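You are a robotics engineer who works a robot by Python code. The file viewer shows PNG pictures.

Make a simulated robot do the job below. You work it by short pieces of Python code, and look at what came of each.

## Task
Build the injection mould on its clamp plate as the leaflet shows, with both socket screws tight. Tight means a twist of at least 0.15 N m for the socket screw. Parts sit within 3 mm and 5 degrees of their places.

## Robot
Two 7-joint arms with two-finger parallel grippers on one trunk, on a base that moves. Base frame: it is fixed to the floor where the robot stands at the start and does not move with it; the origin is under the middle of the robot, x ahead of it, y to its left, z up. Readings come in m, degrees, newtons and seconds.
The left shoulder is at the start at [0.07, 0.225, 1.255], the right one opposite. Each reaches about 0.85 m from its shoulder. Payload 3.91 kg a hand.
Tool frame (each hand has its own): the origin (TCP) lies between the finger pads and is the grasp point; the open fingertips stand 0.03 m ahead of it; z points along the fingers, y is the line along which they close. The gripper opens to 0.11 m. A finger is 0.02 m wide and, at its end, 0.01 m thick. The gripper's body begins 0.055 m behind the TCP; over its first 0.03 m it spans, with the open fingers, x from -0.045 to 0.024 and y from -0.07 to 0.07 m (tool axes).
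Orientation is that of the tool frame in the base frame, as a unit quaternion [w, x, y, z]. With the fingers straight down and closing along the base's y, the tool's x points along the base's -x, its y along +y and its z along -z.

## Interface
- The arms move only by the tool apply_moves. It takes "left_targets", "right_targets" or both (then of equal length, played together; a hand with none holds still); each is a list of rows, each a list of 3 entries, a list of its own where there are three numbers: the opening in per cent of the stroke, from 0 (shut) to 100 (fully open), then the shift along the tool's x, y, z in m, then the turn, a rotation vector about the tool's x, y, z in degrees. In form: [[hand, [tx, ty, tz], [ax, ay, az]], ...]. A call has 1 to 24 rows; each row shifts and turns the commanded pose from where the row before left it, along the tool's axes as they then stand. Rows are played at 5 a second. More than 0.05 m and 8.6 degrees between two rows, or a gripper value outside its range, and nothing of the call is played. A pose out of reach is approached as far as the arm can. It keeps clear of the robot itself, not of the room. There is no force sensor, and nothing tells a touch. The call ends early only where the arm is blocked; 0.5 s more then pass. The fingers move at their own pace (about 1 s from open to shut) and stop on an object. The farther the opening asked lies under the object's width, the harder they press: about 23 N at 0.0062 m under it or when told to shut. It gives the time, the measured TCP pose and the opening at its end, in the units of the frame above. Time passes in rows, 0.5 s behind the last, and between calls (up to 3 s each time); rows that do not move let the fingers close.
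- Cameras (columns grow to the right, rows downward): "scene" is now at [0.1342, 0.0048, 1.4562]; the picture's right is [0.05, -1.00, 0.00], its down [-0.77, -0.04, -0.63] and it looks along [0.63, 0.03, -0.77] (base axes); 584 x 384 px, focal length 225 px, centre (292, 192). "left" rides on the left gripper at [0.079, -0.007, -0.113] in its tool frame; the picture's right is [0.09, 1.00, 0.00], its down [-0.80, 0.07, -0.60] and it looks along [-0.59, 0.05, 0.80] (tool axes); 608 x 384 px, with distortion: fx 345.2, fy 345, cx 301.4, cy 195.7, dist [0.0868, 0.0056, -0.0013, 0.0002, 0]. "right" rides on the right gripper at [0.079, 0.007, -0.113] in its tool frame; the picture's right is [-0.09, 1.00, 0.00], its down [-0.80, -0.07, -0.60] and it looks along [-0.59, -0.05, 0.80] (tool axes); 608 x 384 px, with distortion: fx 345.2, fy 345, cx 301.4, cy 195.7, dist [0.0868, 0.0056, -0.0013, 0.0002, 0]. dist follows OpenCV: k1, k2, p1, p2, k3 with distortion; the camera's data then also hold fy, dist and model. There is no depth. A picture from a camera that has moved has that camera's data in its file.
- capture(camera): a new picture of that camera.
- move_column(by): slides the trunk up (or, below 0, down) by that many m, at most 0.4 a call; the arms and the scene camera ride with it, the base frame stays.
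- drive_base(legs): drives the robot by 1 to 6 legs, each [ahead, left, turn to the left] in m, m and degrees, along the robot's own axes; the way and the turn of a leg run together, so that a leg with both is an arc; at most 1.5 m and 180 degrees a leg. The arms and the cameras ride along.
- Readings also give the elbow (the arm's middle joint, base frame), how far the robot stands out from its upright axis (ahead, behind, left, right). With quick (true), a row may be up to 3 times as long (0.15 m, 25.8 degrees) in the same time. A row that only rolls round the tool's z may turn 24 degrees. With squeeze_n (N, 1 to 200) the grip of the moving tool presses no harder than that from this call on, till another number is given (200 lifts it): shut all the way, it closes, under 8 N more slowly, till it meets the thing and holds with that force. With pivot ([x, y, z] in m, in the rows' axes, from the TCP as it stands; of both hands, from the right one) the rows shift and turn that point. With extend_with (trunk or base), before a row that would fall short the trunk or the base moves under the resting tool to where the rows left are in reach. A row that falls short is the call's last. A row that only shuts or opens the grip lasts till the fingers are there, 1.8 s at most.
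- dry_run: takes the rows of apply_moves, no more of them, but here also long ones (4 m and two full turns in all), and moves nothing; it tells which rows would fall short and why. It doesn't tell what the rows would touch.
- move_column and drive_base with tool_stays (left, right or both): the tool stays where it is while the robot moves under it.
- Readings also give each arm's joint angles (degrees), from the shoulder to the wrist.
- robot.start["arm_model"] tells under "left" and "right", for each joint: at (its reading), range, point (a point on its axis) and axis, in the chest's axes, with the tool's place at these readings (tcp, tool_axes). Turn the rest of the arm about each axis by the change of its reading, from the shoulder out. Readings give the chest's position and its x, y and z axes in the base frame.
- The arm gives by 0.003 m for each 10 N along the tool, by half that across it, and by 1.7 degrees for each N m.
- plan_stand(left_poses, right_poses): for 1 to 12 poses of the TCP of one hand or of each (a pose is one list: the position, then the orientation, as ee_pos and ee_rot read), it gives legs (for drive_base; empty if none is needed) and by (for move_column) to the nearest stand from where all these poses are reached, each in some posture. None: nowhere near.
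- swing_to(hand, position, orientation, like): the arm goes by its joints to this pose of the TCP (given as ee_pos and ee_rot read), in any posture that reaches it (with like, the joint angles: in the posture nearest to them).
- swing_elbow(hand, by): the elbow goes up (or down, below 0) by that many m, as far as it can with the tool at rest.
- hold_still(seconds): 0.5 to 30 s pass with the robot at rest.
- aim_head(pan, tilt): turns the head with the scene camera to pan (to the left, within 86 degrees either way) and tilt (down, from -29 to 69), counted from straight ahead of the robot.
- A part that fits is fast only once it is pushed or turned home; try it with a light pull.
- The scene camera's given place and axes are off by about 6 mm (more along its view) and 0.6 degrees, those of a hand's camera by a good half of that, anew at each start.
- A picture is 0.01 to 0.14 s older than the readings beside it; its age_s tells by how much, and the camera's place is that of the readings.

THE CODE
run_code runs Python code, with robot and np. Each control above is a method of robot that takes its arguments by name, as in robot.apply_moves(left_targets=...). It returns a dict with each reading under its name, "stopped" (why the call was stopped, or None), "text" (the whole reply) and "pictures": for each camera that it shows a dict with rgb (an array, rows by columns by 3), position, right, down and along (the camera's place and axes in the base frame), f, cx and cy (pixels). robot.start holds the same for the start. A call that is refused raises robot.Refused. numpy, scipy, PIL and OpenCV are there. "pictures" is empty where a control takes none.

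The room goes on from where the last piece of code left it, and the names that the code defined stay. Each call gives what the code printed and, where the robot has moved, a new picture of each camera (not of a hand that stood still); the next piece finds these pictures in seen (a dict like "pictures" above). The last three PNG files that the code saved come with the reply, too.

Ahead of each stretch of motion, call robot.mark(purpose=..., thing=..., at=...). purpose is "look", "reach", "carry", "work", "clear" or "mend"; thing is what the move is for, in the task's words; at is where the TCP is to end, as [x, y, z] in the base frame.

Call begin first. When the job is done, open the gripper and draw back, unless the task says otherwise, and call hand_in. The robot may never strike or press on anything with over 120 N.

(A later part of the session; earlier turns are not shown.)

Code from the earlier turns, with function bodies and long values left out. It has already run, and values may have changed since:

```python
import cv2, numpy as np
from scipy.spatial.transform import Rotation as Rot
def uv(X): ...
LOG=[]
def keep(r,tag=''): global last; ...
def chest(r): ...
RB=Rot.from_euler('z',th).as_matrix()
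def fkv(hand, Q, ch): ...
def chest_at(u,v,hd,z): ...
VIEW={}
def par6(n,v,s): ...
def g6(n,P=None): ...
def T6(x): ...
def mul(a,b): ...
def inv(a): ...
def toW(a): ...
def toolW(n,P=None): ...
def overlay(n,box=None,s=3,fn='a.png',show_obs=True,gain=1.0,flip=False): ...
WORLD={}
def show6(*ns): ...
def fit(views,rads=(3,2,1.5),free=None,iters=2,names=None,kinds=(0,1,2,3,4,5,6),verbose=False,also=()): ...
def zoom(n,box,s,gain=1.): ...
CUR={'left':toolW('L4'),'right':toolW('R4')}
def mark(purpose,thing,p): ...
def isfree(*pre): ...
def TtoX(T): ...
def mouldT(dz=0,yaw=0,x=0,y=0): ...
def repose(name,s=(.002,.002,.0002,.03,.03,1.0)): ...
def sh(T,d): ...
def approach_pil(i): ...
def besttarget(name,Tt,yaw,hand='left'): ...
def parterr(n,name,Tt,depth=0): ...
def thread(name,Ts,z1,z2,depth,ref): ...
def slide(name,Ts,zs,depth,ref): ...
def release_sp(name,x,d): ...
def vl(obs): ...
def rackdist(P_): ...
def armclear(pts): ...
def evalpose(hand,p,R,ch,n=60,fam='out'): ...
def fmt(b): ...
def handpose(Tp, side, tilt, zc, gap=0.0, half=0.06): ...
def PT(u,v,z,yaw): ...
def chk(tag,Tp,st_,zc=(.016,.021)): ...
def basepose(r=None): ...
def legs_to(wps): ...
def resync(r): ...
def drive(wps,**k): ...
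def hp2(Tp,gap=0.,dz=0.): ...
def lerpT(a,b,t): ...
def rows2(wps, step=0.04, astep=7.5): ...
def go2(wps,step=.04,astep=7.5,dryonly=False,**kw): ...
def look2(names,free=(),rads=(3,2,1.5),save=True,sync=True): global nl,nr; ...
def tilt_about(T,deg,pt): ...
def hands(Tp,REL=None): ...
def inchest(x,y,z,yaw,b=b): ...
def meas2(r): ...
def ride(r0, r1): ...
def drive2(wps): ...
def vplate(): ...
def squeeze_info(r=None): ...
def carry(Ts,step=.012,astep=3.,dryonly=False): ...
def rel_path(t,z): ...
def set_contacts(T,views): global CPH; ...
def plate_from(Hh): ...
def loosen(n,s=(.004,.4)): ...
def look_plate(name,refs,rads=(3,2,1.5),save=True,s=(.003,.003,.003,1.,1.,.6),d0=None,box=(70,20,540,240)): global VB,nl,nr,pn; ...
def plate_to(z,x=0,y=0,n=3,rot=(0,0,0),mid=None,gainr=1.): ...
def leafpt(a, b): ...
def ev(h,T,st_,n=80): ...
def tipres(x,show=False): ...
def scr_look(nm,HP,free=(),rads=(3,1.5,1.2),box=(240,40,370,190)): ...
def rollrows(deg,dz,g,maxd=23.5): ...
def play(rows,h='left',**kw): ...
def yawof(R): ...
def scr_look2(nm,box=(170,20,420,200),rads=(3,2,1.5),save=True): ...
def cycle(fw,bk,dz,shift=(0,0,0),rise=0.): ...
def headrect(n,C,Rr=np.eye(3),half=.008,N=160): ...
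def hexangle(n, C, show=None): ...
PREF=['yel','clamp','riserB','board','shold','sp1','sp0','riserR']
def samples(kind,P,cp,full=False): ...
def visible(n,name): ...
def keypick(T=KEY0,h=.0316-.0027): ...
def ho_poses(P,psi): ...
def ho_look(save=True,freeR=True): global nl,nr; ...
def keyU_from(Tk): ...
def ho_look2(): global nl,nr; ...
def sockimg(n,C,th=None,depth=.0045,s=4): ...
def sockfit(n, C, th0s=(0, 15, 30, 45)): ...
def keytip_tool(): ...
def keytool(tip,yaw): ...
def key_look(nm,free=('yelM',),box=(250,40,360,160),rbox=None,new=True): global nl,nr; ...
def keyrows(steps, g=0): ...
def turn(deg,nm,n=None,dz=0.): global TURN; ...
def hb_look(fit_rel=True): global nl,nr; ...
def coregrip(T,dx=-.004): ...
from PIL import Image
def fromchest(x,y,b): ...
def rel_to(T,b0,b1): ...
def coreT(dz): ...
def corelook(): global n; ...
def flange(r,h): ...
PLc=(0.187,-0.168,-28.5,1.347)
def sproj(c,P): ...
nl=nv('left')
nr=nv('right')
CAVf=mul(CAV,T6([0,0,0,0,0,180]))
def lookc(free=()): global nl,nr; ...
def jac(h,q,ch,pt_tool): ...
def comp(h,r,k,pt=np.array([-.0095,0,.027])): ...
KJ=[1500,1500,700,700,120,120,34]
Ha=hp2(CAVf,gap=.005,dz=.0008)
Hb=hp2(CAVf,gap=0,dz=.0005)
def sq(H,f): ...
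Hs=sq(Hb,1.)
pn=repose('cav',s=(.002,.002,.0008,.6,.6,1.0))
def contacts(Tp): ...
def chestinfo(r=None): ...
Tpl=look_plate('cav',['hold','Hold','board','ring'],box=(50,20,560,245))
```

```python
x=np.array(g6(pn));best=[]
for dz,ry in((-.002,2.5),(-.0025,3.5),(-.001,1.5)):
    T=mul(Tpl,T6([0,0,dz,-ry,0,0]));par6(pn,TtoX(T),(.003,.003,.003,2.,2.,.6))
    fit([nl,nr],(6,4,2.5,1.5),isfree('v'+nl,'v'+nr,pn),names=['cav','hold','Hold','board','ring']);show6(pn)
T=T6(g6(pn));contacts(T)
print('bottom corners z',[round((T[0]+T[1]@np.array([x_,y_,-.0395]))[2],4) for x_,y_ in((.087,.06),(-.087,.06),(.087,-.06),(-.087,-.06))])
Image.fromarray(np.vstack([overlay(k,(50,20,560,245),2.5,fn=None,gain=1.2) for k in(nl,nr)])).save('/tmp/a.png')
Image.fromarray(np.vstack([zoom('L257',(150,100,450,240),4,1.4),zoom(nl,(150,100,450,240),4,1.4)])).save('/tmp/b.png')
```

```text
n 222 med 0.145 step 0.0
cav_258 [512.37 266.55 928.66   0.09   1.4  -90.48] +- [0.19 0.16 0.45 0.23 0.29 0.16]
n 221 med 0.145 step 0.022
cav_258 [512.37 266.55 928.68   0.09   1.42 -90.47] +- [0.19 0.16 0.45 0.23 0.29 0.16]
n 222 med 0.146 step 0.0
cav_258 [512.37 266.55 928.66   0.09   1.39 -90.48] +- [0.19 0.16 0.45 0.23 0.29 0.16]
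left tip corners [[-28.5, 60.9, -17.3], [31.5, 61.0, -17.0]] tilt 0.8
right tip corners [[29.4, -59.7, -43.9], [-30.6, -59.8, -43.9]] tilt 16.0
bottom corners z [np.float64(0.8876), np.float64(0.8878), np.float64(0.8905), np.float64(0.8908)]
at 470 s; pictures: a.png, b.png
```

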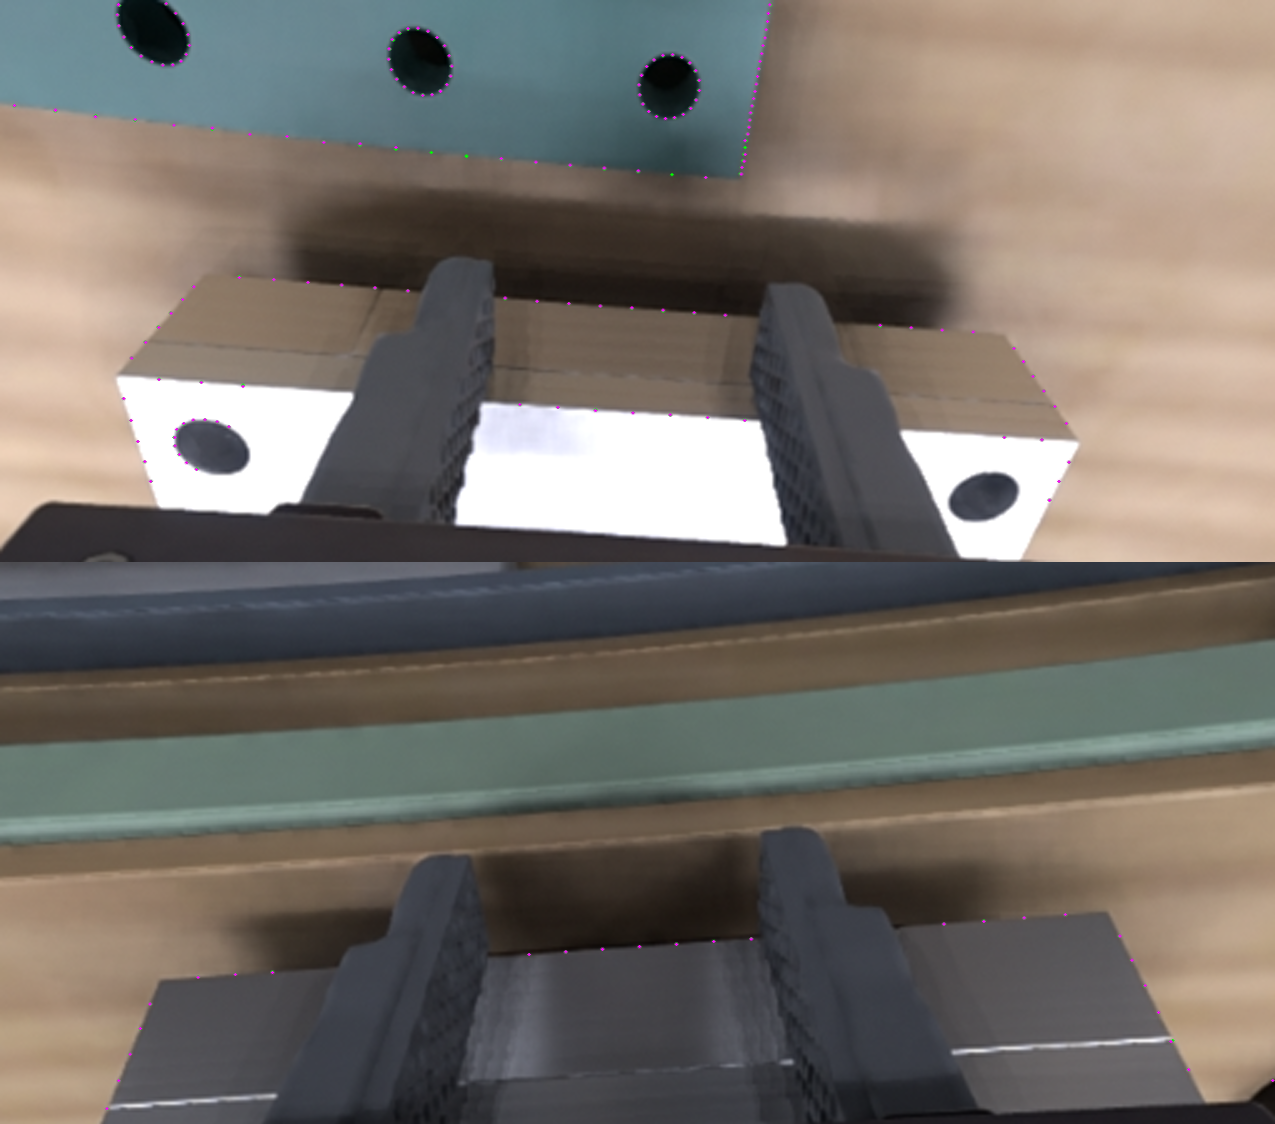

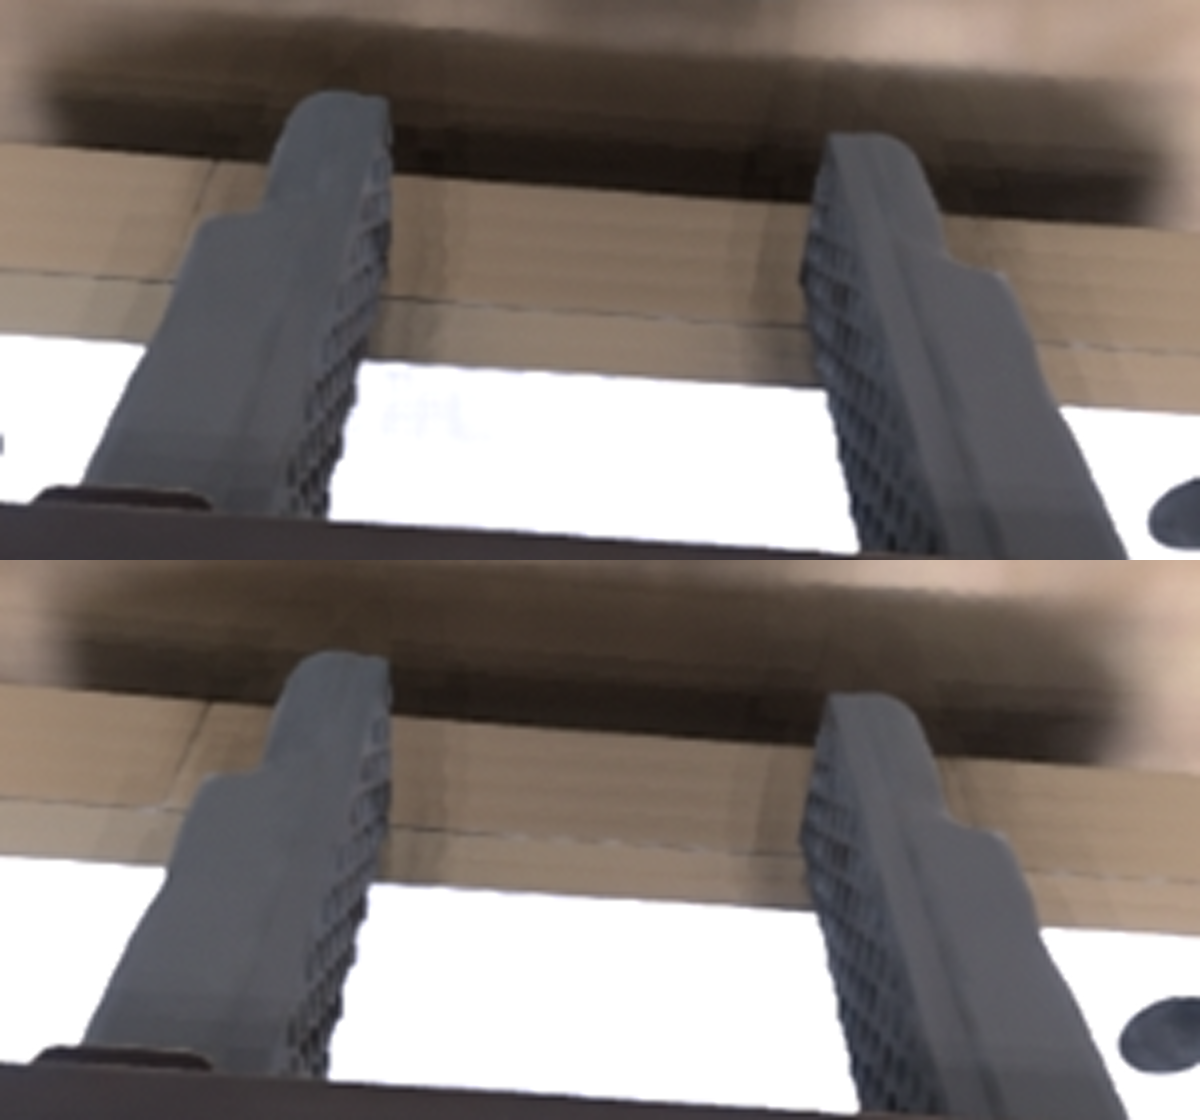

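```python
for i in range(0,123):
    r=LOG[i][1]
    try:
        c,Rc=chest(r);b_=basepose(r);Tb=PT(b_[0],b_[1],0,b_[2]);cl=mul(inv(Tb),toW((c,Rc)));m=meas2(r)
        print(i,'%.1f'%r['time'],'%.1f'%(cl[0][0]*1e3),'%.3f'%np.degrees(Rot.from_matrix(cl[1]).as_rotvec())[1],mul(inv(Tb),m['left'])[0].round(3),round(r['left_grip_width'],3),mul(inv(Tb),m['right'])[0].round(2),round(r['right_grip_width'],3))
    except Exception as e: pass
```

```text
0.181 [0.427 0.33  0.915] 0.08 [ 0.3  -0.22  1.26] 0.11
9 23.2 5.4 0.236 [0.544 0.254 0.985] 0.08 [ 0.3  -0.22  1.26] 0.11
10 24.9 5.6 0.245 [0.583 0.206 0.961] 0.08 [ 0.3  -0.23  1.26] 0.11
11 25.6 5.5 0.240 [0.581 0.205 0.96 ] 0.08 [ 0.3  -0.23  1.26] 0.11
12 26.6 5.7 0.247 [0.581 0.206 0.954] 0.08 [ 0.3  -0.23  1.26] 0.11
13 27.7 5.5 0.240 [0.583 0.206 0.946] 0.08 [ 0.3  -0.23  1.26] 0.11
14 29.0 3.7 0.149 [0.581 0.207 0.924] 0.08 [ 0.3  -0.23  1.26] 0.11
15 31.3 6.2 0.247 [0.559 0.247 0.997] 0.066 [ 0.3  -0.23  1.26] 0.11
16 34.8 2.4 0.103 [0.18  0.562 0.984] 0.026 [ 0.3  -0.22  1.26] 0.11
17 36.5 2.0 0.092 [0.18  0.562 0.954] 0.004 [ 0.3  -0.22  1.26] 0.11
18 37.7 2.1 0.097 [0.183 0.563 1.014] 0.004 [ 0.3  -0.22  1.26] 0.11
19 41.6 6.2 0.240 [0.612 0.181 1.006] 0.004 [ 0.3  -0.22  1.26] 0.11
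20 42.7 5.9 0.229 [0.617 0.186 0.995] 0.004 [ 0.3  -0.22  1.26] 0.11
21 43.8 6.1 0.235 [0.617 0.185 0.985] 0.004 [ 0.3  -0.22  1.26] 0.11
22 44.4 5.7 0.218 [0.617 0.185 0.984] 0.004 [ 0.3  -0.23  1.26] 0.11
23 46.2 6.5 0.229 [0.615 0.185 1.03 ] 0.024 [ 0.3  -0.22  1.26] 0.11
24 50.2 2.2 0.091 [0.162 0.601 0.986] 0.024 [ 0.3  -0.22  1.26] 0.11
25 51.9 2.4 0.105 [0.16  0.606 0.954] 0.004 [ 0.3  -0.22  1.26] 0.11
26 56.5 5.3 0.229 [0.583 0.169 1.   ] 0.004 [ 0.3  -0.23  1.26] 0.11
27 57.8 5.3 0.227 [0.583 0.164 0.994] 0.004 [ 0.3  -0.23  1.26] 0.11
28 59.1 4.7 0.201 [0.583 0.163 0.983] 0.004 [ 0.3  -0.23  1.26] 0.11
29 60.9 6.4 0.235 [0.585 0.164 1.025] 0.024 [ 0.3  -0.23  1.26] 0.11
30 65.3 2.5 0.081 [0.138 0.646 0.988] 0.024 [ 0.3  -0.22  1.26] 0.11
31 67.0 2.6 0.086 [0.135 0.638 0.958] 0.024 [ 0.3  -0.22  1.26] 0.11
32 67.9 2.4 0.075 [0.137 0.641 0.954] 0.004 [ 0.3  -0.22  1.26] 0.11
33 72.5 5.0 0.230 [0.581 0.251 1.002] 0.004 [ 0.3  -0.22  1.26] 0.11
34 73.6 5.0 0.226 [0.581 0.248 0.992] 0.004 [ 0.3  -0.22  1.26] 0.11
35 74.5 4.8 0.219 [0.579 0.25  0.99 ] 0.004 [ 0.3  -0.22  1.26] 0.11
36 75.6 4.8 0.219 [0.582 0.25  0.984] 0.004 [ 0.3  -0.22  1.26] 0.11
37 77.3 4.3 0.200 [0.58  0.25  1.028] 0.024 [ 0.3  -0.22  1.26] 0.11
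38 81.4 2.7 0.087 [0.119 0.684 0.988] 0.024 [ 0.3  -0.22  1.26] 0.11
39 82.4 2.6 0.087 [0.113 0.681 0.956] 0.024 [ 0.3  -0.22  1.26] 0.11
40 83.3 2.4 0.080 [0.113 0.68  0.953] 0.004 [ 0.3  -0.22  1.26] 0.11
41 88.1 5.3 0.219 [0.546 0.233 1.   ] 0.004 [ 0.3  -0.22  1.26] 0.11
42 89.3 5.3 0.223 [0.543 0.231 0.993] 0.004 [ 0.3  -0.22  1.26] 0.11
43 90.2 5.2 0.216 [0.544 0.231 0.989] 0.004 [ 0.3  -0.22  1.26] 0.11
44 91.6 3.9 0.136 [0.546 0.23  0.986] 0.004 [ 0.3  -0.22  1.26] 0.11
45 92.4 5.2 0.212 [0.543 0.232 0.988] 0.004 [ 0.3  -0.23  1.26] 0.11
46 93.2 5.1 0.210 [0.543 0.23  0.987] 0.004 [ 0.3  -0.23  1.26] 0.11
47 94.1 5.4 0.223 [0.546 0.229 0.982] 0.004 [ 0.3  -0.23  1.26] 0.11
48 96.6 5.0 0.207 [0.542 0.237 1.041] 0.102 [ 0.3  -0.23  1.26] 0.11
49 99.8 4.5 0.206 [0.481 0.117 0.952] 0.102 [ 0.3  -0.23  1.26] 0.11
50 100.8 4.8 0.213 [0.476 0.121 0.919] 0.102 [ 0.3  -0.23  1.26] 0.11
51 102.3 4.7 0.212 [0.476 0.12  0.915] 0.08 [ 0.3  -0.23  1.26] 0.11
52 105.4 4.4 0.230 [0.526 0.215 1.03 ] 0.08 [ 0.3  -0.22  1.26] 0.11
53 106.6 6.1 0.233 [0.581 0.206 1.017] 0.08 [ 0.3  -0.23  1.26] 0.11
54 107.5 6.2 0.240 [0.582 0.206 1.011] 0.08 [ 0.3  -0.23  1.26] 0.11
55 108.6 6.2 0.240 [0.581 0.206 1.008] 0.08 [ 0.3  -0.23  1.26] 0.11
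56 109.6 6.2 0.242 [0.581 0.205 1.003] 0.08 [ 0.3  -0.23  1.26] 0.11
57 111.4 5.5 0.247 [0.581 0.207 0.961] 0.08 [ 0.3  -0.23  1.26] 0.11
58 112.8 5.6 0.248 [0.581 0.206 0.951] 0.08 [ 0.3  -0.23  1.26] 0.11
59 114.2 5.9 0.213 [0.581 0.207 0.936] 0.08 [ 0.3  -0.23  1.26] 0.11
60 116.7 6.3 0.236 [0.559 0.241 1.032] 0.044 [ 0.3  -0.23  1.26] 0.11
61 120.2 3.3 0.123 [0.262 0.631 1.027] 0.03 [ 0.3  -0.22  1.26] 0.11
62 121.3 3.2 0.122 [0.262 0.632 0.99 ] 0.03 [ 0.3  -0.22  1.26] 0.11
63 122.1 3.1 0.112 [0.262 0.631 0.986] 0.011 [ 0.3  -0.22  1.26] 0.11
64 127.1 6.7 0.253 [0.661 0.162 1.028] 0.011 [ 0.3  -0.23  1.26] 0.11
65 128.4 6.6 0.247 [0.655 0.165 1.01 ] 0.011 [ 0.3  -0.23  1.26] 0.11
66 129.6 6.7 0.253 [0.656 0.166 1.001] 0.011 [ 0.3  -0.23  1.26] 0.11
67 130.8 4.6 0.201 [0.657 0.165 0.99 ] 0.011 [ 0.3  -0.23  1.26] 0.11
68 131.6 3.1 0.155 [0.657 0.166 0.989] 0.011 [ 0.3  -0.22  1.26] 0.11
69 132.6 6.0 0.256 [0.657 0.165 0.991] 0.011 [ 0.3  -0.23  1.26] 0.11
70 134.7 5.6 0.241 [0.659 0.165 1.038] 0.029 [ 0.3  -0.23  1.26] 0.11
71 138.3 2.8 0.127 [0.236 0.673 1.032] 0.029 [ 0.3  -0.22  1.26] 0.11
72 139.4 2.7 0.123 [0.242 0.672 0.987] 0.029 [ 0.3  -0.22  1.26] 0.11
73 140.2 2.6 0.115 [0.241 0.672 0.985] 0.011 [ 0.3  -0.22  1.26] 0.11
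74 145.5 6.3 0.235 [0.576 0.12  1.024] 0.011 [ 0.3  -0.23  1.26] 0.11
75 146.6 6.2 0.233 [0.578 0.122 1.01 ] 0.011 [ 0.3  -0.23  1.26] 0.11
76 147.4 6.1 0.230 [0.577 0.119 1.011] 0.011 [ 0.3  -0.23  1.26] 0.11
77 148.7 5.2 0.242 [0.579 0.12  0.999] 0.011 [ 0.3  -0.23  1.26] 0.11
78 149.7 4.8 0.172 [0.578 0.12  0.988] 0.011 [ 0.3  -0.23  1.26] 0.11
79 151.4 5.3 0.206 [0.579 0.121 1.034] 0.029 [ 0.3  -0.23  1.26] 0.11
80 155.7 2.4 0.110 [0.219 0.712 1.025] 0.029 [ 0.3  -0.22  1.26] 0.11
81 157.4 2.6 0.119 [0.218 0.71  0.988] 0.029 [ 0.3  -0.22  1.26] 0.11
82 158.5 2.5 0.116 [0.218 0.71  0.986] 0.011 [ 0.3  -0.22  1.26] 0.11
83 162.9 6.6 0.229 [0.584 0.292 1.026] 0.011 [ 0.3  -0.22  1.26] 0.11
84 164.1 6.6 0.229 [0.584 0.294 1.009] 0.011 [ 0.3  -0.22  1.26] 0.11
85 165.3 6.3 0.217 [0.586 0.293 1.   ] 0.011 [ 0.3  -0.22  1.26] 0.11
86 166.3 3.3 0.109 [0.585 0.292 0.989] 0.011 [ 0.29 -0.23  1.26] 0.11
87 168.9 4.4 0.214 [0.585 0.292 1.032] 0.029 [ 0.3  -0.23  1.26] 0.11
88 172.6 2.8 0.126 [0.198 0.749 1.022] 0.029 [ 0.3  -0.22  1.26] 0.11
89 173.7 2.6 0.114 [0.196 0.748 0.989] 0.029 [ 0.3  -0.22  1.26] 0.11
90 174.5 2.4 0.111 [0.197 0.75  0.986] 0.011 [ 0.3  -0.22  1.26] 0.11
91 179.1 5.9 0.217 [0.504 0.246 1.021] 0.011 [ 0.3  -0.23  1.26] 0.11
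92 180.4 5.6 0.206 [0.503 0.25  1.008] 0.011 [ 0.3  -0.22  1.26] 0.11
93 180.9 5.7 0.208 [0.505 0.251 1.008] 0.011 [ 0.3  -0.22  1.26] 0.11
94 182.2 5.9 0.218 [0.505 0.249 0.998] 0.011 [ 0.3  -0.22  1.26] 0.11
95 183.2 3.9 0.148 [0.506 0.248 0.988] 0.011 [ 0.3  -0.22  1.26] 0.11
96 184.9 4.5 0.176 [0.505 0.247 1.035] 0.029 [ 0.3  -0.22  1.26] 0.11
97 187.2 3.7 0.178 [0.312 0.179 0.969] 0.046 [ 0.3  -0.23  1.26] 0.11
98 188.4 3.8 0.161 [0.307 0.182 0.934] 0.046 [ 0.3  -0.23  1.26] 0.11
99 189.8 3.7 0.159 [0.31  0.182 0.932] 0.026 [ 0.3  -0.23  1.26] 0.11
100 194.2 5.7 0.257 [0.614 0.141 1.064] 0.026 [ 0.3  -0.23  1.26] 0.11
101 195.1 5.5 0.247 [0.617 0.142 1.054] 0.026 [ 0.3  -0.23  1.26] 0.11
102 196.4 5.9 0.261 [0.616 0.144 1.04 ] 0.026 [ 0.3  -0.23  1.26] 0.11
103 197.8 6.0 0.264 [0.616 0.143 0.993] 0.026 [ 0.3  -0.23  1.26] 0.11
104 199.3 3.9 0.201 [0.619 0.143 0.952] 0.026 [ 0.3  -0.23  1.26] 0.11
105 199.9 4.7 0.245 [0.619 0.143 0.952] 0.026 [ 0.3  -0.23  1.26] 0.11
106 201.1 5.3 0.271 [0.618 0.142 0.956] 0.026 [ 0.3  -0.23  1.26] 0.11
107 202.0 5.3 0.269 [0.616 0.143 0.954] 0.026 [ 0.3  -0.23  1.26] 0.11
108 204.1 5.9 0.216 [0.615 0.144 1.042] 0.037 [ 0.3  -0.23  1.26] 0.11
109 207.7 4.8 0.178 [0.26  0.137 0.974] 0.046 [ 0.3  -0.22  1.26] 0.11
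110 208.8 3.3 0.159 [0.255 0.141 0.931] 0.046 [ 0.3  -0.23  1.26] 0.11
111 209.9 3.3 0.161 [0.259 0.139 0.93 ] 0.026 [ 0.3  -0.23  1.26] 0.11
112 213.5 5.4 0.225 [0.546 0.271 1.066] 0.026 [ 0.3  -0.22  1.26] 0.11
113 215.2 5.6 0.235 [0.542 0.27  1.051] 0.026 [ 0.3  -0.23  1.26] 0.11
114 215.7 5.6 0.235 [0.543 0.271 1.052] 0.026 [ 0.3  -0.23  1.26] 0.11
115 216.8 5.7 0.235 [0.544 0.271 1.039] 0.026 [ 0.3  -0.23  1.26] 0.11
116 218.3 5.8 0.245 [0.543 0.271 0.993] 0.026 [ 0.3  -0.23  1.26] 0.11
117 219.8 5.7 0.236 [0.544 0.27  0.958] 0.026 [ 0.3  -0.22  1.26] 0.11
118 220.9 5.5 0.230 [0.543 0.27  0.954] 0.026 [ 0.3  -0.23  1.26] 0.11
119 223.2 4.2 0.219 [0.541 0.268 1.043] 0.036 [ 0.3  -0.23  1.26] 0.11
120 226.1 1.8 0.188 [0.539 0.267 1.044] 0.036 [ 0.29 -0.23  1.26] 0.11
121 227.2 2.3 0.183 [0.539 0.265 1.005] 0.036 [ 0.29 -0.23  1.22] 0.11
122 233.2 4.4 0.275 [0.539 0.266 1.004] 0.036 [ 0.5  -0.11  1.07] 0.11
at 470 s; pictures: none, as the robot has not moved
```

```python
def lean(h,T,deg,pt):
    # more tilt about the contact point (tool frame)
    Rr=Rot.from_euler('y',-deg,degrees=True).as_matrix();pt=np.array(pt);return mul(T,(pt-Rr@pt,Rr))
for h,d in(('left',2),('right',4.5)):
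    T=lean(h,CUR[h],d,[-.0095,0,.03]);print(h,CUR[h][1][:,2].round(3),T[1][:,2].round(3))
ey=CAVf[1][:,1]
Hn={'left':sh(lean('left',CUR['left'],2.,[-.0095,0,.031]),-ey*.005+np.array([0,0,.0005])),'right':sh(lean('right',CUR['right'],4.5,[-.0095,0,.027]),ey*.005+np.array([0,0,.0015]))}
for h in Hn: print(Hn[h][0]-CUR[h][0])
go2([dict(Hn,n=4),dict({h:sh(Hn[h],[0,0,.008]) for h in Hn},n=1)],dryonly=True)
```

```text
left [-0.096  0.001 -0.995] [-0.13   0.002 -0.991]
right [ 0.309 -0.005 -0.951] [ 0.383 -0.006 -0.924]
[-0.004   0.0001  0.    ]
[ 0.0033 -0.0001  0.0001]
5 every row is in reach
at 470 s; pictures: scene
```

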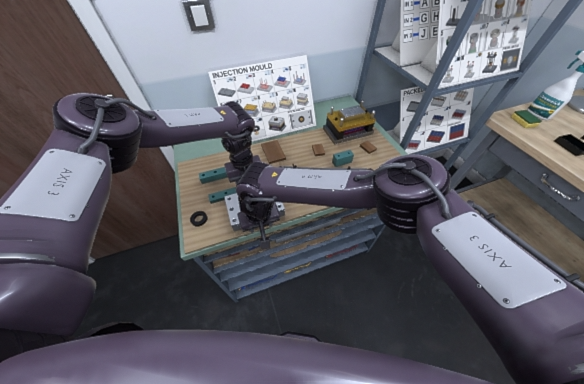

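```python
Tpl=T6(g6(pn))
CP={'left':np.array([[.03,.06,-.0172],[-.03,.06,-.0172]]),'right':np.array([[.03,-.06,-.0395],[-.03,-.06,-.0395]])}
set_contacts(Tpl,[nl,nr])
r=go2([dict(Hn,n=4),dict({h:sh(Hn[h],[0,0,.008]) for h in Hn},n=1)])
chestinfo()
Tpl=look_plate('cav',['hold','Hold','board','ring'],rads=(4,2.5,1.5),box=(50,20,560,245));contacts(Tpl)
```

```text
t 471.7 stopped None
 left [0.5818 0.2659 0.9514] grip 0.0494 q [91, 24, -124, 58, -63, 21, -24] elb [0.41 0.47 1.34] read-exp [18.79  2.95  6.65] [-0.18 -4.28  0.84]
 right [0.433  0.2681 0.9225] grip 0.0499 q [79, -14, -111, 66, -57, -17, 140] elb [0.18 0.05 1.28] read-exp [-20.03   3.44 -10.1 ] [-0.26  4.18  0.81] chest [-0.047  0.342  1.344]
chest [  12.18    1.4  1343.7 ] [-0.128  0.378  0.098]
n 169 med 0.171 step 0.021
n 257 med 0.137 step 0.011
vL261 [ 2.2  -0.24 -0.07 -0.05  0.11  0.01] +- [0.19 0.12 0.23 0.1  0.16 0.03]
vR262 [ 0.46  0.89 -0.79  0.09 -0.03 -0.03] +- [0.3  0.32 0.66 0.18 0.26 0.13]
cav_260 [512.41 267.29 938.2   -0.09   0.18 -90.18] +- [0.18 0.15 0.4  0.2  0.27 0.16]
left contact slip (mm) [[0.4, -0.1, -0.0], [0.4, -0.1, 0.2]]
right contact slip (mm) [[-0.0, 0.1, -0.0], [-0.0, 0.1, 0.0]]
plate in mould frame (x=-v,y=+u): mm [-515.72 -278.74   45.61] deg [-0.21 -0.1   0.2 ]
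left tip corners [[-28.2, 60.8, -17.2], [31.8, 60.9, -17.1]] tilt 3.2
right tip corners [[29.3, -59.4, -43.9], [-30.7, -59.5, -43.9]] tilt 18.5
at 472 s; pictures: scene, right, left, a.png
```

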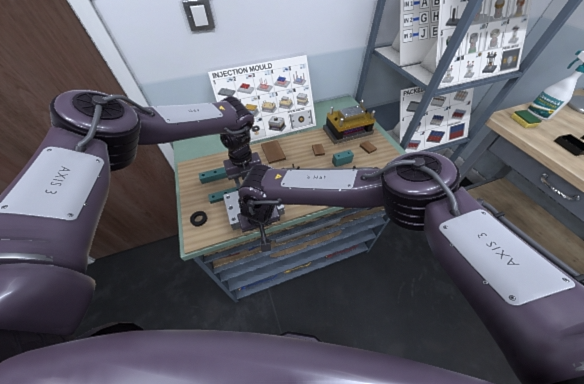

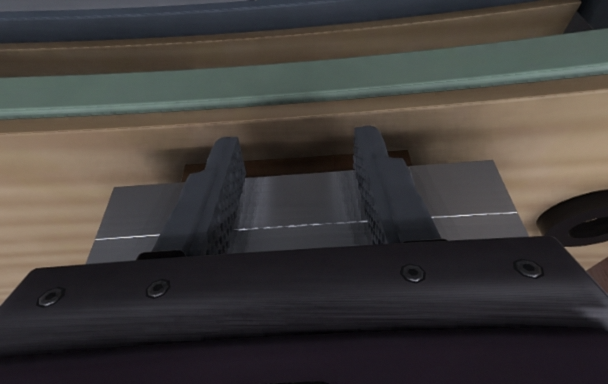

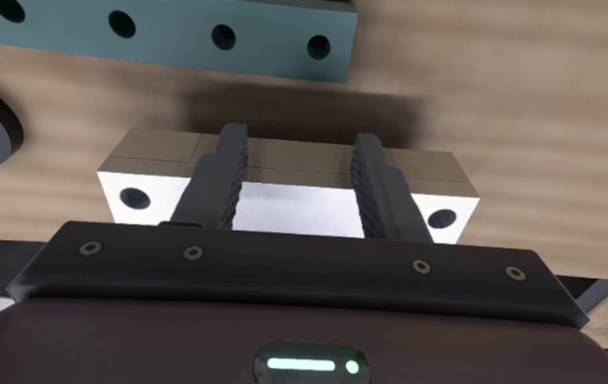

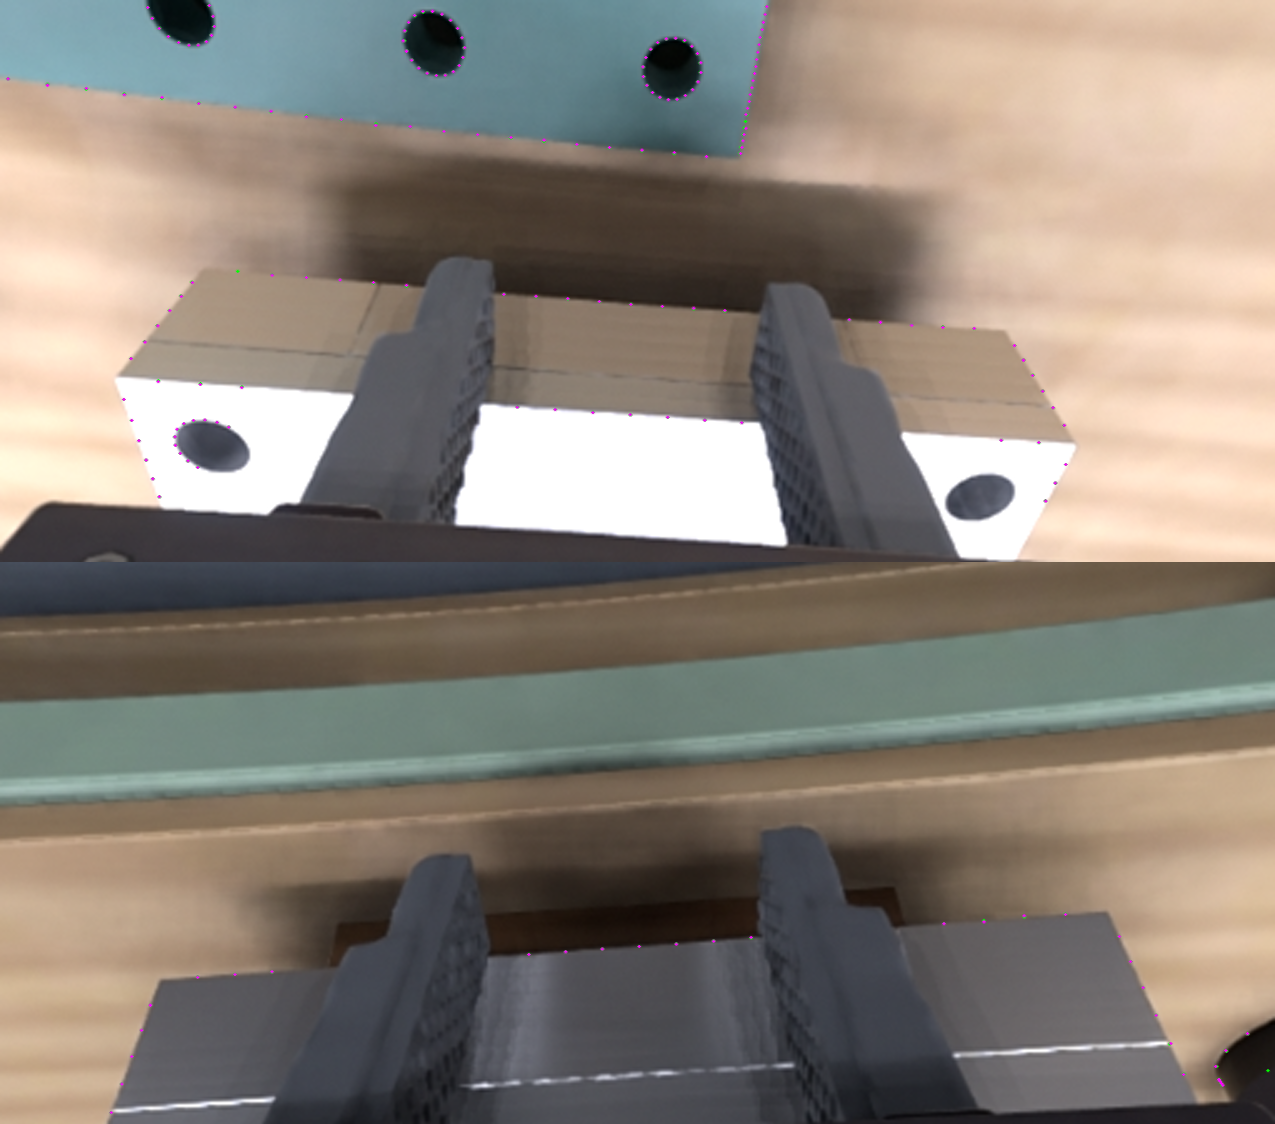

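```python
RELN={h:mul(inv(Tpl),CUR[h]) for h in('left','right')}
cb=uv(np.array(last['chest position']))[0];bnow=(cb[0],cb[1],basepose()[2])
Ttop=rel_to(mouldT(.157,180),PLc[:3],bnow);print(Ttop[0],np.degrees(np.arctan2(Ttop[1][1,0],Ttop[1][0,0])))
T0=vplate()
Ts=[lerpT(T0,Ttop,f) for f in(.04,.12,.88,.96,1.)]
carry(Ts,step=.014,dryonly=True)
r=carry(Ts,step=.014)
chestinfo()
Tpl=look_plate('cav',['hold','Hold','board','ring'],rads=(4,2.5,1.5),box=(0,0,608,245));contacts(Tpl)
for h in('left','right'):
    C=comp(h,last,KJ);print(h,(C[0,0]*1e3).round(3))
```

```text
[0.5527 0.2551 1.0496] -90.78353821639595
11 every row is in reach
t 474.3 stopped None
 left [0.6244 0.2508 1.0637] grip 0.0494 q [101, 17, -127, 46, -74, 34, -33] elb [0.4  0.43 1.39] read-exp [21.17  0.53  7.36] [-0.01 -4.05  0.62]
 right [0.476  0.2558 1.034 ] grip 0.0499 q [91, -14, -103, 64, -67, -8, 141] elb [0.19 0.06 1.34] read-exp [-17.3    2.6   -9.79] [0.07 4.39 0.56] chest [-0.047  0.342  1.342]
give (plate frame) L [-0.82 21.17  7.35] [4.05 0.04 0.62] R [ -2.37 -17.34  -9.78] [-4.39  0.01  0.56]  total 38.5 mm 8.44 deg
chest [  12.56    1.55 1341.6 ] [-0.137  0.407  0.093]
n 515 med 0.161 step 0.073
n 599 med 0.144 step 0.001
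vL263 [ 1.57 -0.52  0.71 -0.25  0.09  0.03] +- [0.37 0.27 0.36 0.09 0.13 0.03]
vR264 [-0.63  1.32 -0.96 -0.03 -0.15  0.04] +- [0.36 0.34 0.42 0.08 0.12 0.07]
cav_262 [ 552.98  254.98 1051.17    0.09   -1.01  -91.08] +- [0.35 0.26 0.34 0.16 0.24 0.13]
left contact slip (mm) [[2.5, -0.0, -1.1], [2.5, -0.1, -1.1]]
right contact slip (mm) [[0.1, 0.2, -0.1], [0.1, 0.1, -0.1]]
plate in mould frame (x=-v,y=+u): mm [-503.7  -238.04  158.56] deg [ 0.98  0.09 -0.69]
left tip corners [[-26.0, 60.8, -18.4], [34.0, 61.0, -18.2]] tilt 4.3
right tip corners [[29.4, -59.4, -44.0], [-30.6, -59.6, -44.0]] tilt 17.4
left 0.677
right 0.64
at 474 s; pictures: scene, right, left, a.png
```

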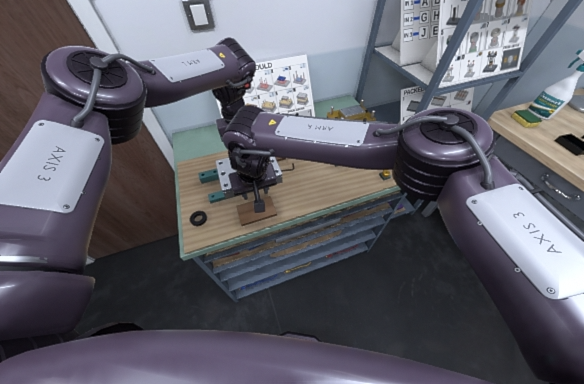

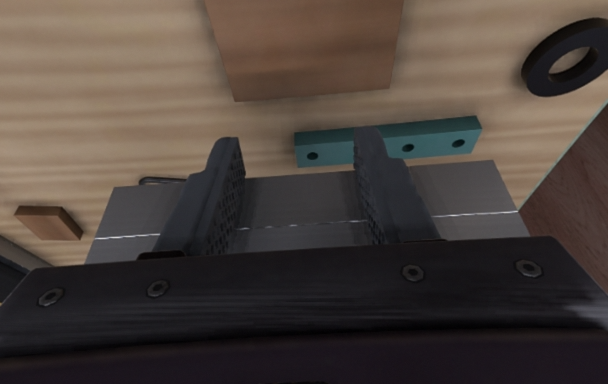

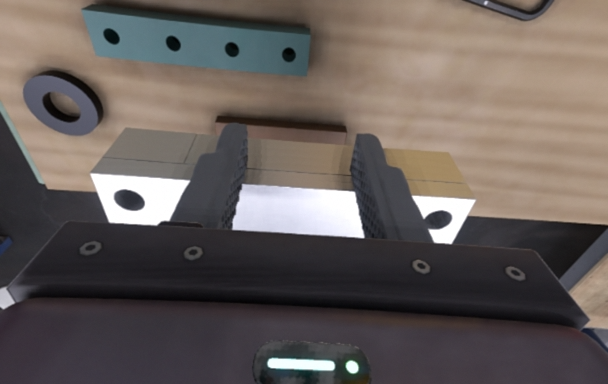

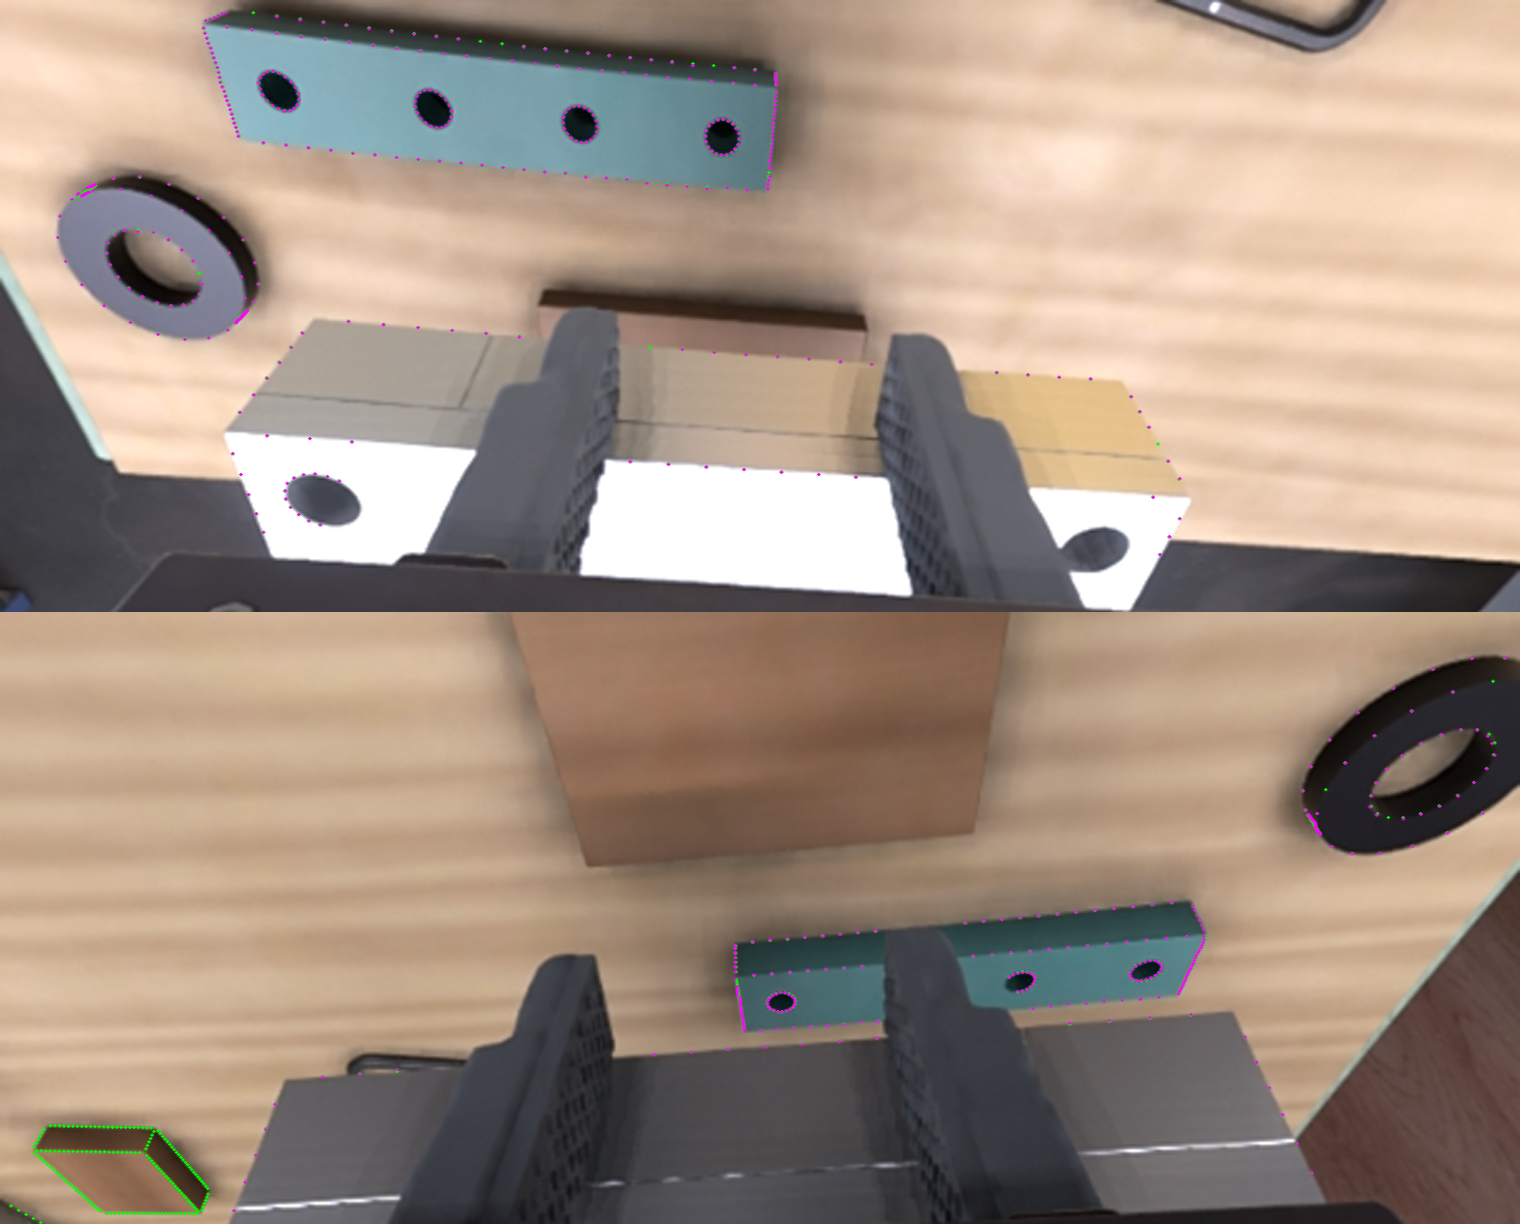

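```python
Hn={'left':sh(CUR['left'],-ey*.0015+np.array([0,0,-.0012])),'right':sh(lean('right',CUR['right'],1.8,[-.0095,0,.027]),ey*.0015+np.array([0,0,.0012]))}
r=go2([dict(Hn,n=3)])
Tpl=look_plate('cav',['hold','Hold','board','ring'],rads=(4,2.5,1.5),box=(0,0,608,245),save=False);contacts(Tpl)
RELN={h:mul(inv(Tpl),CUR[h]) for h in('left','right')}
b0=basepose();Tb=PT(b0[0],b0[1],0,b0[2]);rel=mul(inv(Tb),Tpl)
Tm=mouldT(0,180);yawp=np.degrees(np.arctan2(rel[1][1,0],rel[1][0,0]));hd=np.degrees(np.arctan2(Tm[1][1,0],Tm[1][0,0]))-yawp
c_,s_=np.cos(np.radians(hd)),np.sin(np.radians(hd));PL3=(Tm[0][0]-c_*rel[0][0]+s_*rel[0][1],Tm[0][1]-s_*rel[0][0]-c_*rel[0][1],hd);print(b0,PL3)
qr=np.array([last['right_joint angles']])
for f in(.8,.9,1):
    w=np.array(b0)*(1-f)+np.array(PL3)*f;T,A,pts,ax=fkv('right',qr,chest_at(w[0]+.011,w[1]-.004,w[2],1.342));print(armclear(pts),(pts[0,3]@RB).round(2))
print(legs_to([PL3]))
```

```text
t 475.2 stopped None
 left [0.6229 0.2501 1.0625] grip 0.0494 q [102, 17, -127, 47, -74, 32, -32] elb [0.4  0.43 1.39] read-exp [21.14 -0.26  7.36] [-0.1  -4.4   0.86]
 right [0.4738 0.2567 1.0344] grip 0.0499 q [91, -14, -103, 66, -66, -10, 142] elb [0.19 0.05 1.34] read-exp [-20.34   3.49  -9.98] [-0.25  4.8   0.83] chest [-0.047  0.341  1.342]
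n 510 med 0.174 step 0.014
n 597 med 0.162 step 0.001
vL265 [ 1.67 -0.35  0.79 -0.18  0.07 -0.03] +- [0.36 0.26 0.36 0.09 0.13 0.03]
vR266 [ 0.12  0.8  -1.14 -0.04 -0.07 -0.05] +- [0.36 0.34 0.42 0.08 0.12 0.07]
cav_264 [ 553.47  255.87 1050.75   -0.19   -0.1   -90.9 ] +- [0.34 0.26 0.33 0.15 0.24 0.12]
left contact slip (mm) [[2.7, -0.1, -1.6], [2.7, -0.1, -1.1]]
right contact slip (mm) [[0.0, 0.2, -0.2], [0.0, 0.2, -0.2]]
plate in mould frame (x=-v,y=+u): mm [-504.59 -237.55  158.14] deg [ 0.08 -0.2  -0.52]
left tip corners [[-25.8, 60.8, -18.5], [34.2, 61.0, -18.6]] tilt 3.0
right tip corners [[29.4, -59.2, -44.0], [-30.6, -59.3, -44.1]] tilt 19.6
[ -0.0587   0.3463 -28.9   ] (np.float64(0.17474391435739534), np.float64(-0.16540367186158977), np.float64(-28.379543768053864))
[0.2104] [ 0.38 -0.36  1.35]
[0.1582] [ 0.41 -0.41  1.35]
[0.1061] [ 0.43 -0.46  1.35]
[[0.4501507615723764, -0.33720405521401886, 0.5204562319461346]]
at 475 s; pictures: scene
```

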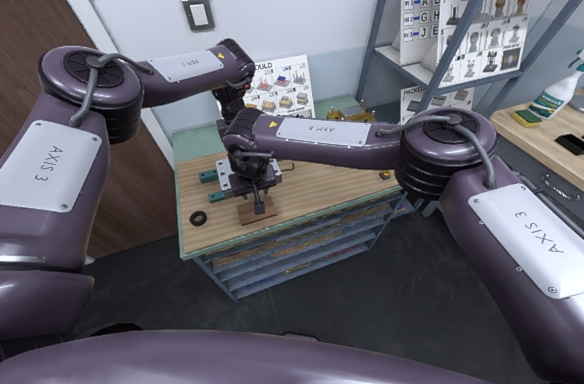

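```python
r=drive2([PL3])
for k in range(3):
    r_=robot.capture(camera='left');print(r_['time'],uv(np.array(r_['chest position']))[0].round(4))
chestinfo()
```

```text
t 479.2 stopped None
 left [ 0.8547 -0.2584  1.0638] grip 0.0494 q [102, 18, -127, 47, -74, 32, -32] elb [ 0.63 -0.08  1.39] read-exp [21.69  4.47 10.76] [-0.31 -4.52  0.78]
 right [ 0.7052 -0.2522  1.0349] grip 0.0499 q [92, -14, -103, 66, -66, -10, 142] elb [ 0.42 -0.46  1.34] read-exp [-20.25   8.24  -7.38] [-0.39  4.66  0.72] chest [ 0.183 -0.17   1.34 ]
base [  0.1722  -0.1692 -28.7   ]
Traceback (most recent call last):
  File "code252", line 3, in <module>
    r_=robot.capture(camera='left');print(r_['time'],uv(np.array(r_['chest position']))[0].round(4))
                                          ~~^^^^^^^^
KeyError: 'time'
at 479 s; pictures: scene, right, left
```

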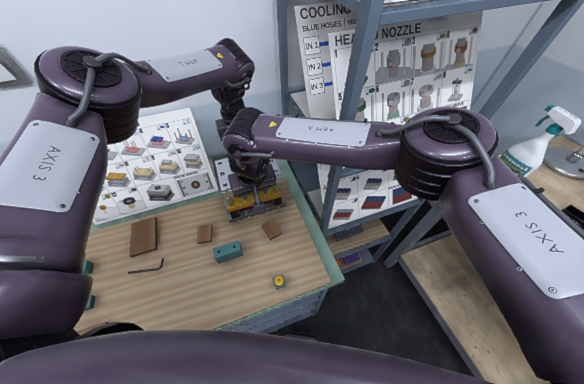

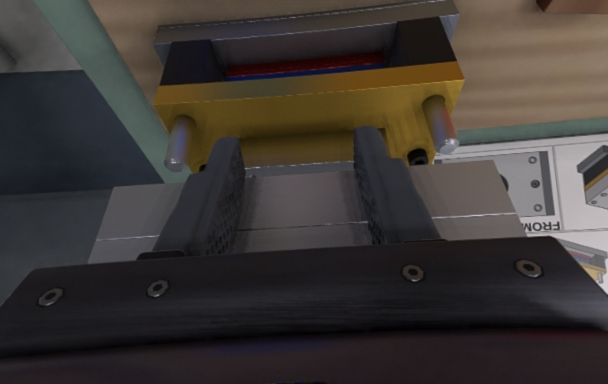

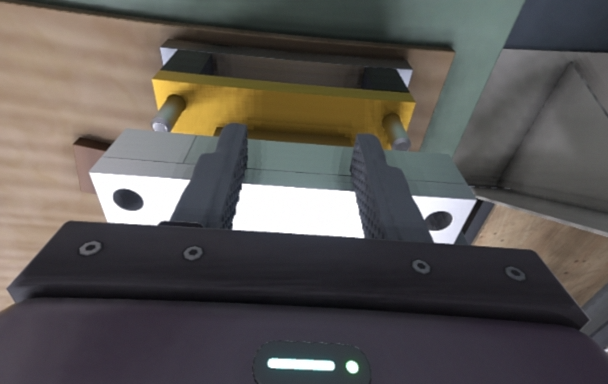

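```python
CREFS=PREF+['core','pil0','pil1','pil2','pil3']
Tpl=look_plate('cav',CREFS,rads=(4,2.5,1.5),box=(50,0,560,245));contacts(Tpl)
Tpl=look_plate('cav',CREFS,rads=(2.5,1.5),box=(50,0,560,245));contacts(Tpl)
```

```text
n 689 med 0.339 step 0.074
n 764 med 0.294 step 0.013
vL267 [ 0.64 -0.44  0.51 -0.08  0.1   0.15] +- [0.17 0.15 0.2  0.05 0.07 0.04]
vR268 [-0.41 -0.69 -0.57  0.08 -0.09  0.21] +- [0.16 0.16 0.11 0.05 0.07 0.05]
cav_266 [ 783.88 -254.56 1052.16   -0.29    0.01  -90.58] +- [0.16 0.15 0.18 0.14 0.19 0.12]
left contact slip (mm) [[2.7, -0.1, -1.7], [2.7, -0.1, -1.3]]
right contact slip (mm) [[0.2, 0.1, -0.0], [0.2, -0.1, 0.1]]
plate in mould frame (x=-v,y=+u): mm [  4.28  -3.73 159.55] deg [-0.04 -0.3  -0.2 ]
left tip corners [[-25.9, 60.7, -18.7], [34.1, 61.0, -18.8]] tilt 2.8
right tip corners [[29.5, -59.3, -43.8], [-30.5, -59.6, -43.8]] tilt 19.9
n 696 med 0.329 step 0.023
n 765 med 0.298 step 0.014
vL269 [ 0.65 -0.44  0.49 -0.08  0.11  0.15] +- [0.17 0.15 0.2  0.05 0.07 0.04]
vR270 [-0.41 -0.68 -0.57  0.07 -0.09  0.2 ] +- [0.16 0.16 0.11 0.05 0.07 0.05]
cav_268 [ 783.9  -254.56 1052.15   -0.28    0.03  -90.58] +- [0.16 0.15 0.18 0.14 0.19 0.12]
left contact slip (mm) [[2.7, -0.1, -1.7], [2.7, -0.2, -1.3]]
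right contact slip (mm) [[0.2, 0.1, -0.0], [0.2, -0.1, 0.1]]
plate in mould frame (x=-v,y=+u): mm [  4.28  -3.71 159.54] deg [-0.05 -0.29 -0.2 ]
left tip corners [[-25.9, 60.7, -18.7], [34.1, 61.0, -18.8]] tilt 2.8
right tip corners [[29.5, -59.3, -43.8], [-30.5, -59.6, -43.8]] tilt 19.9
at 479 s; pictures: a.png
```

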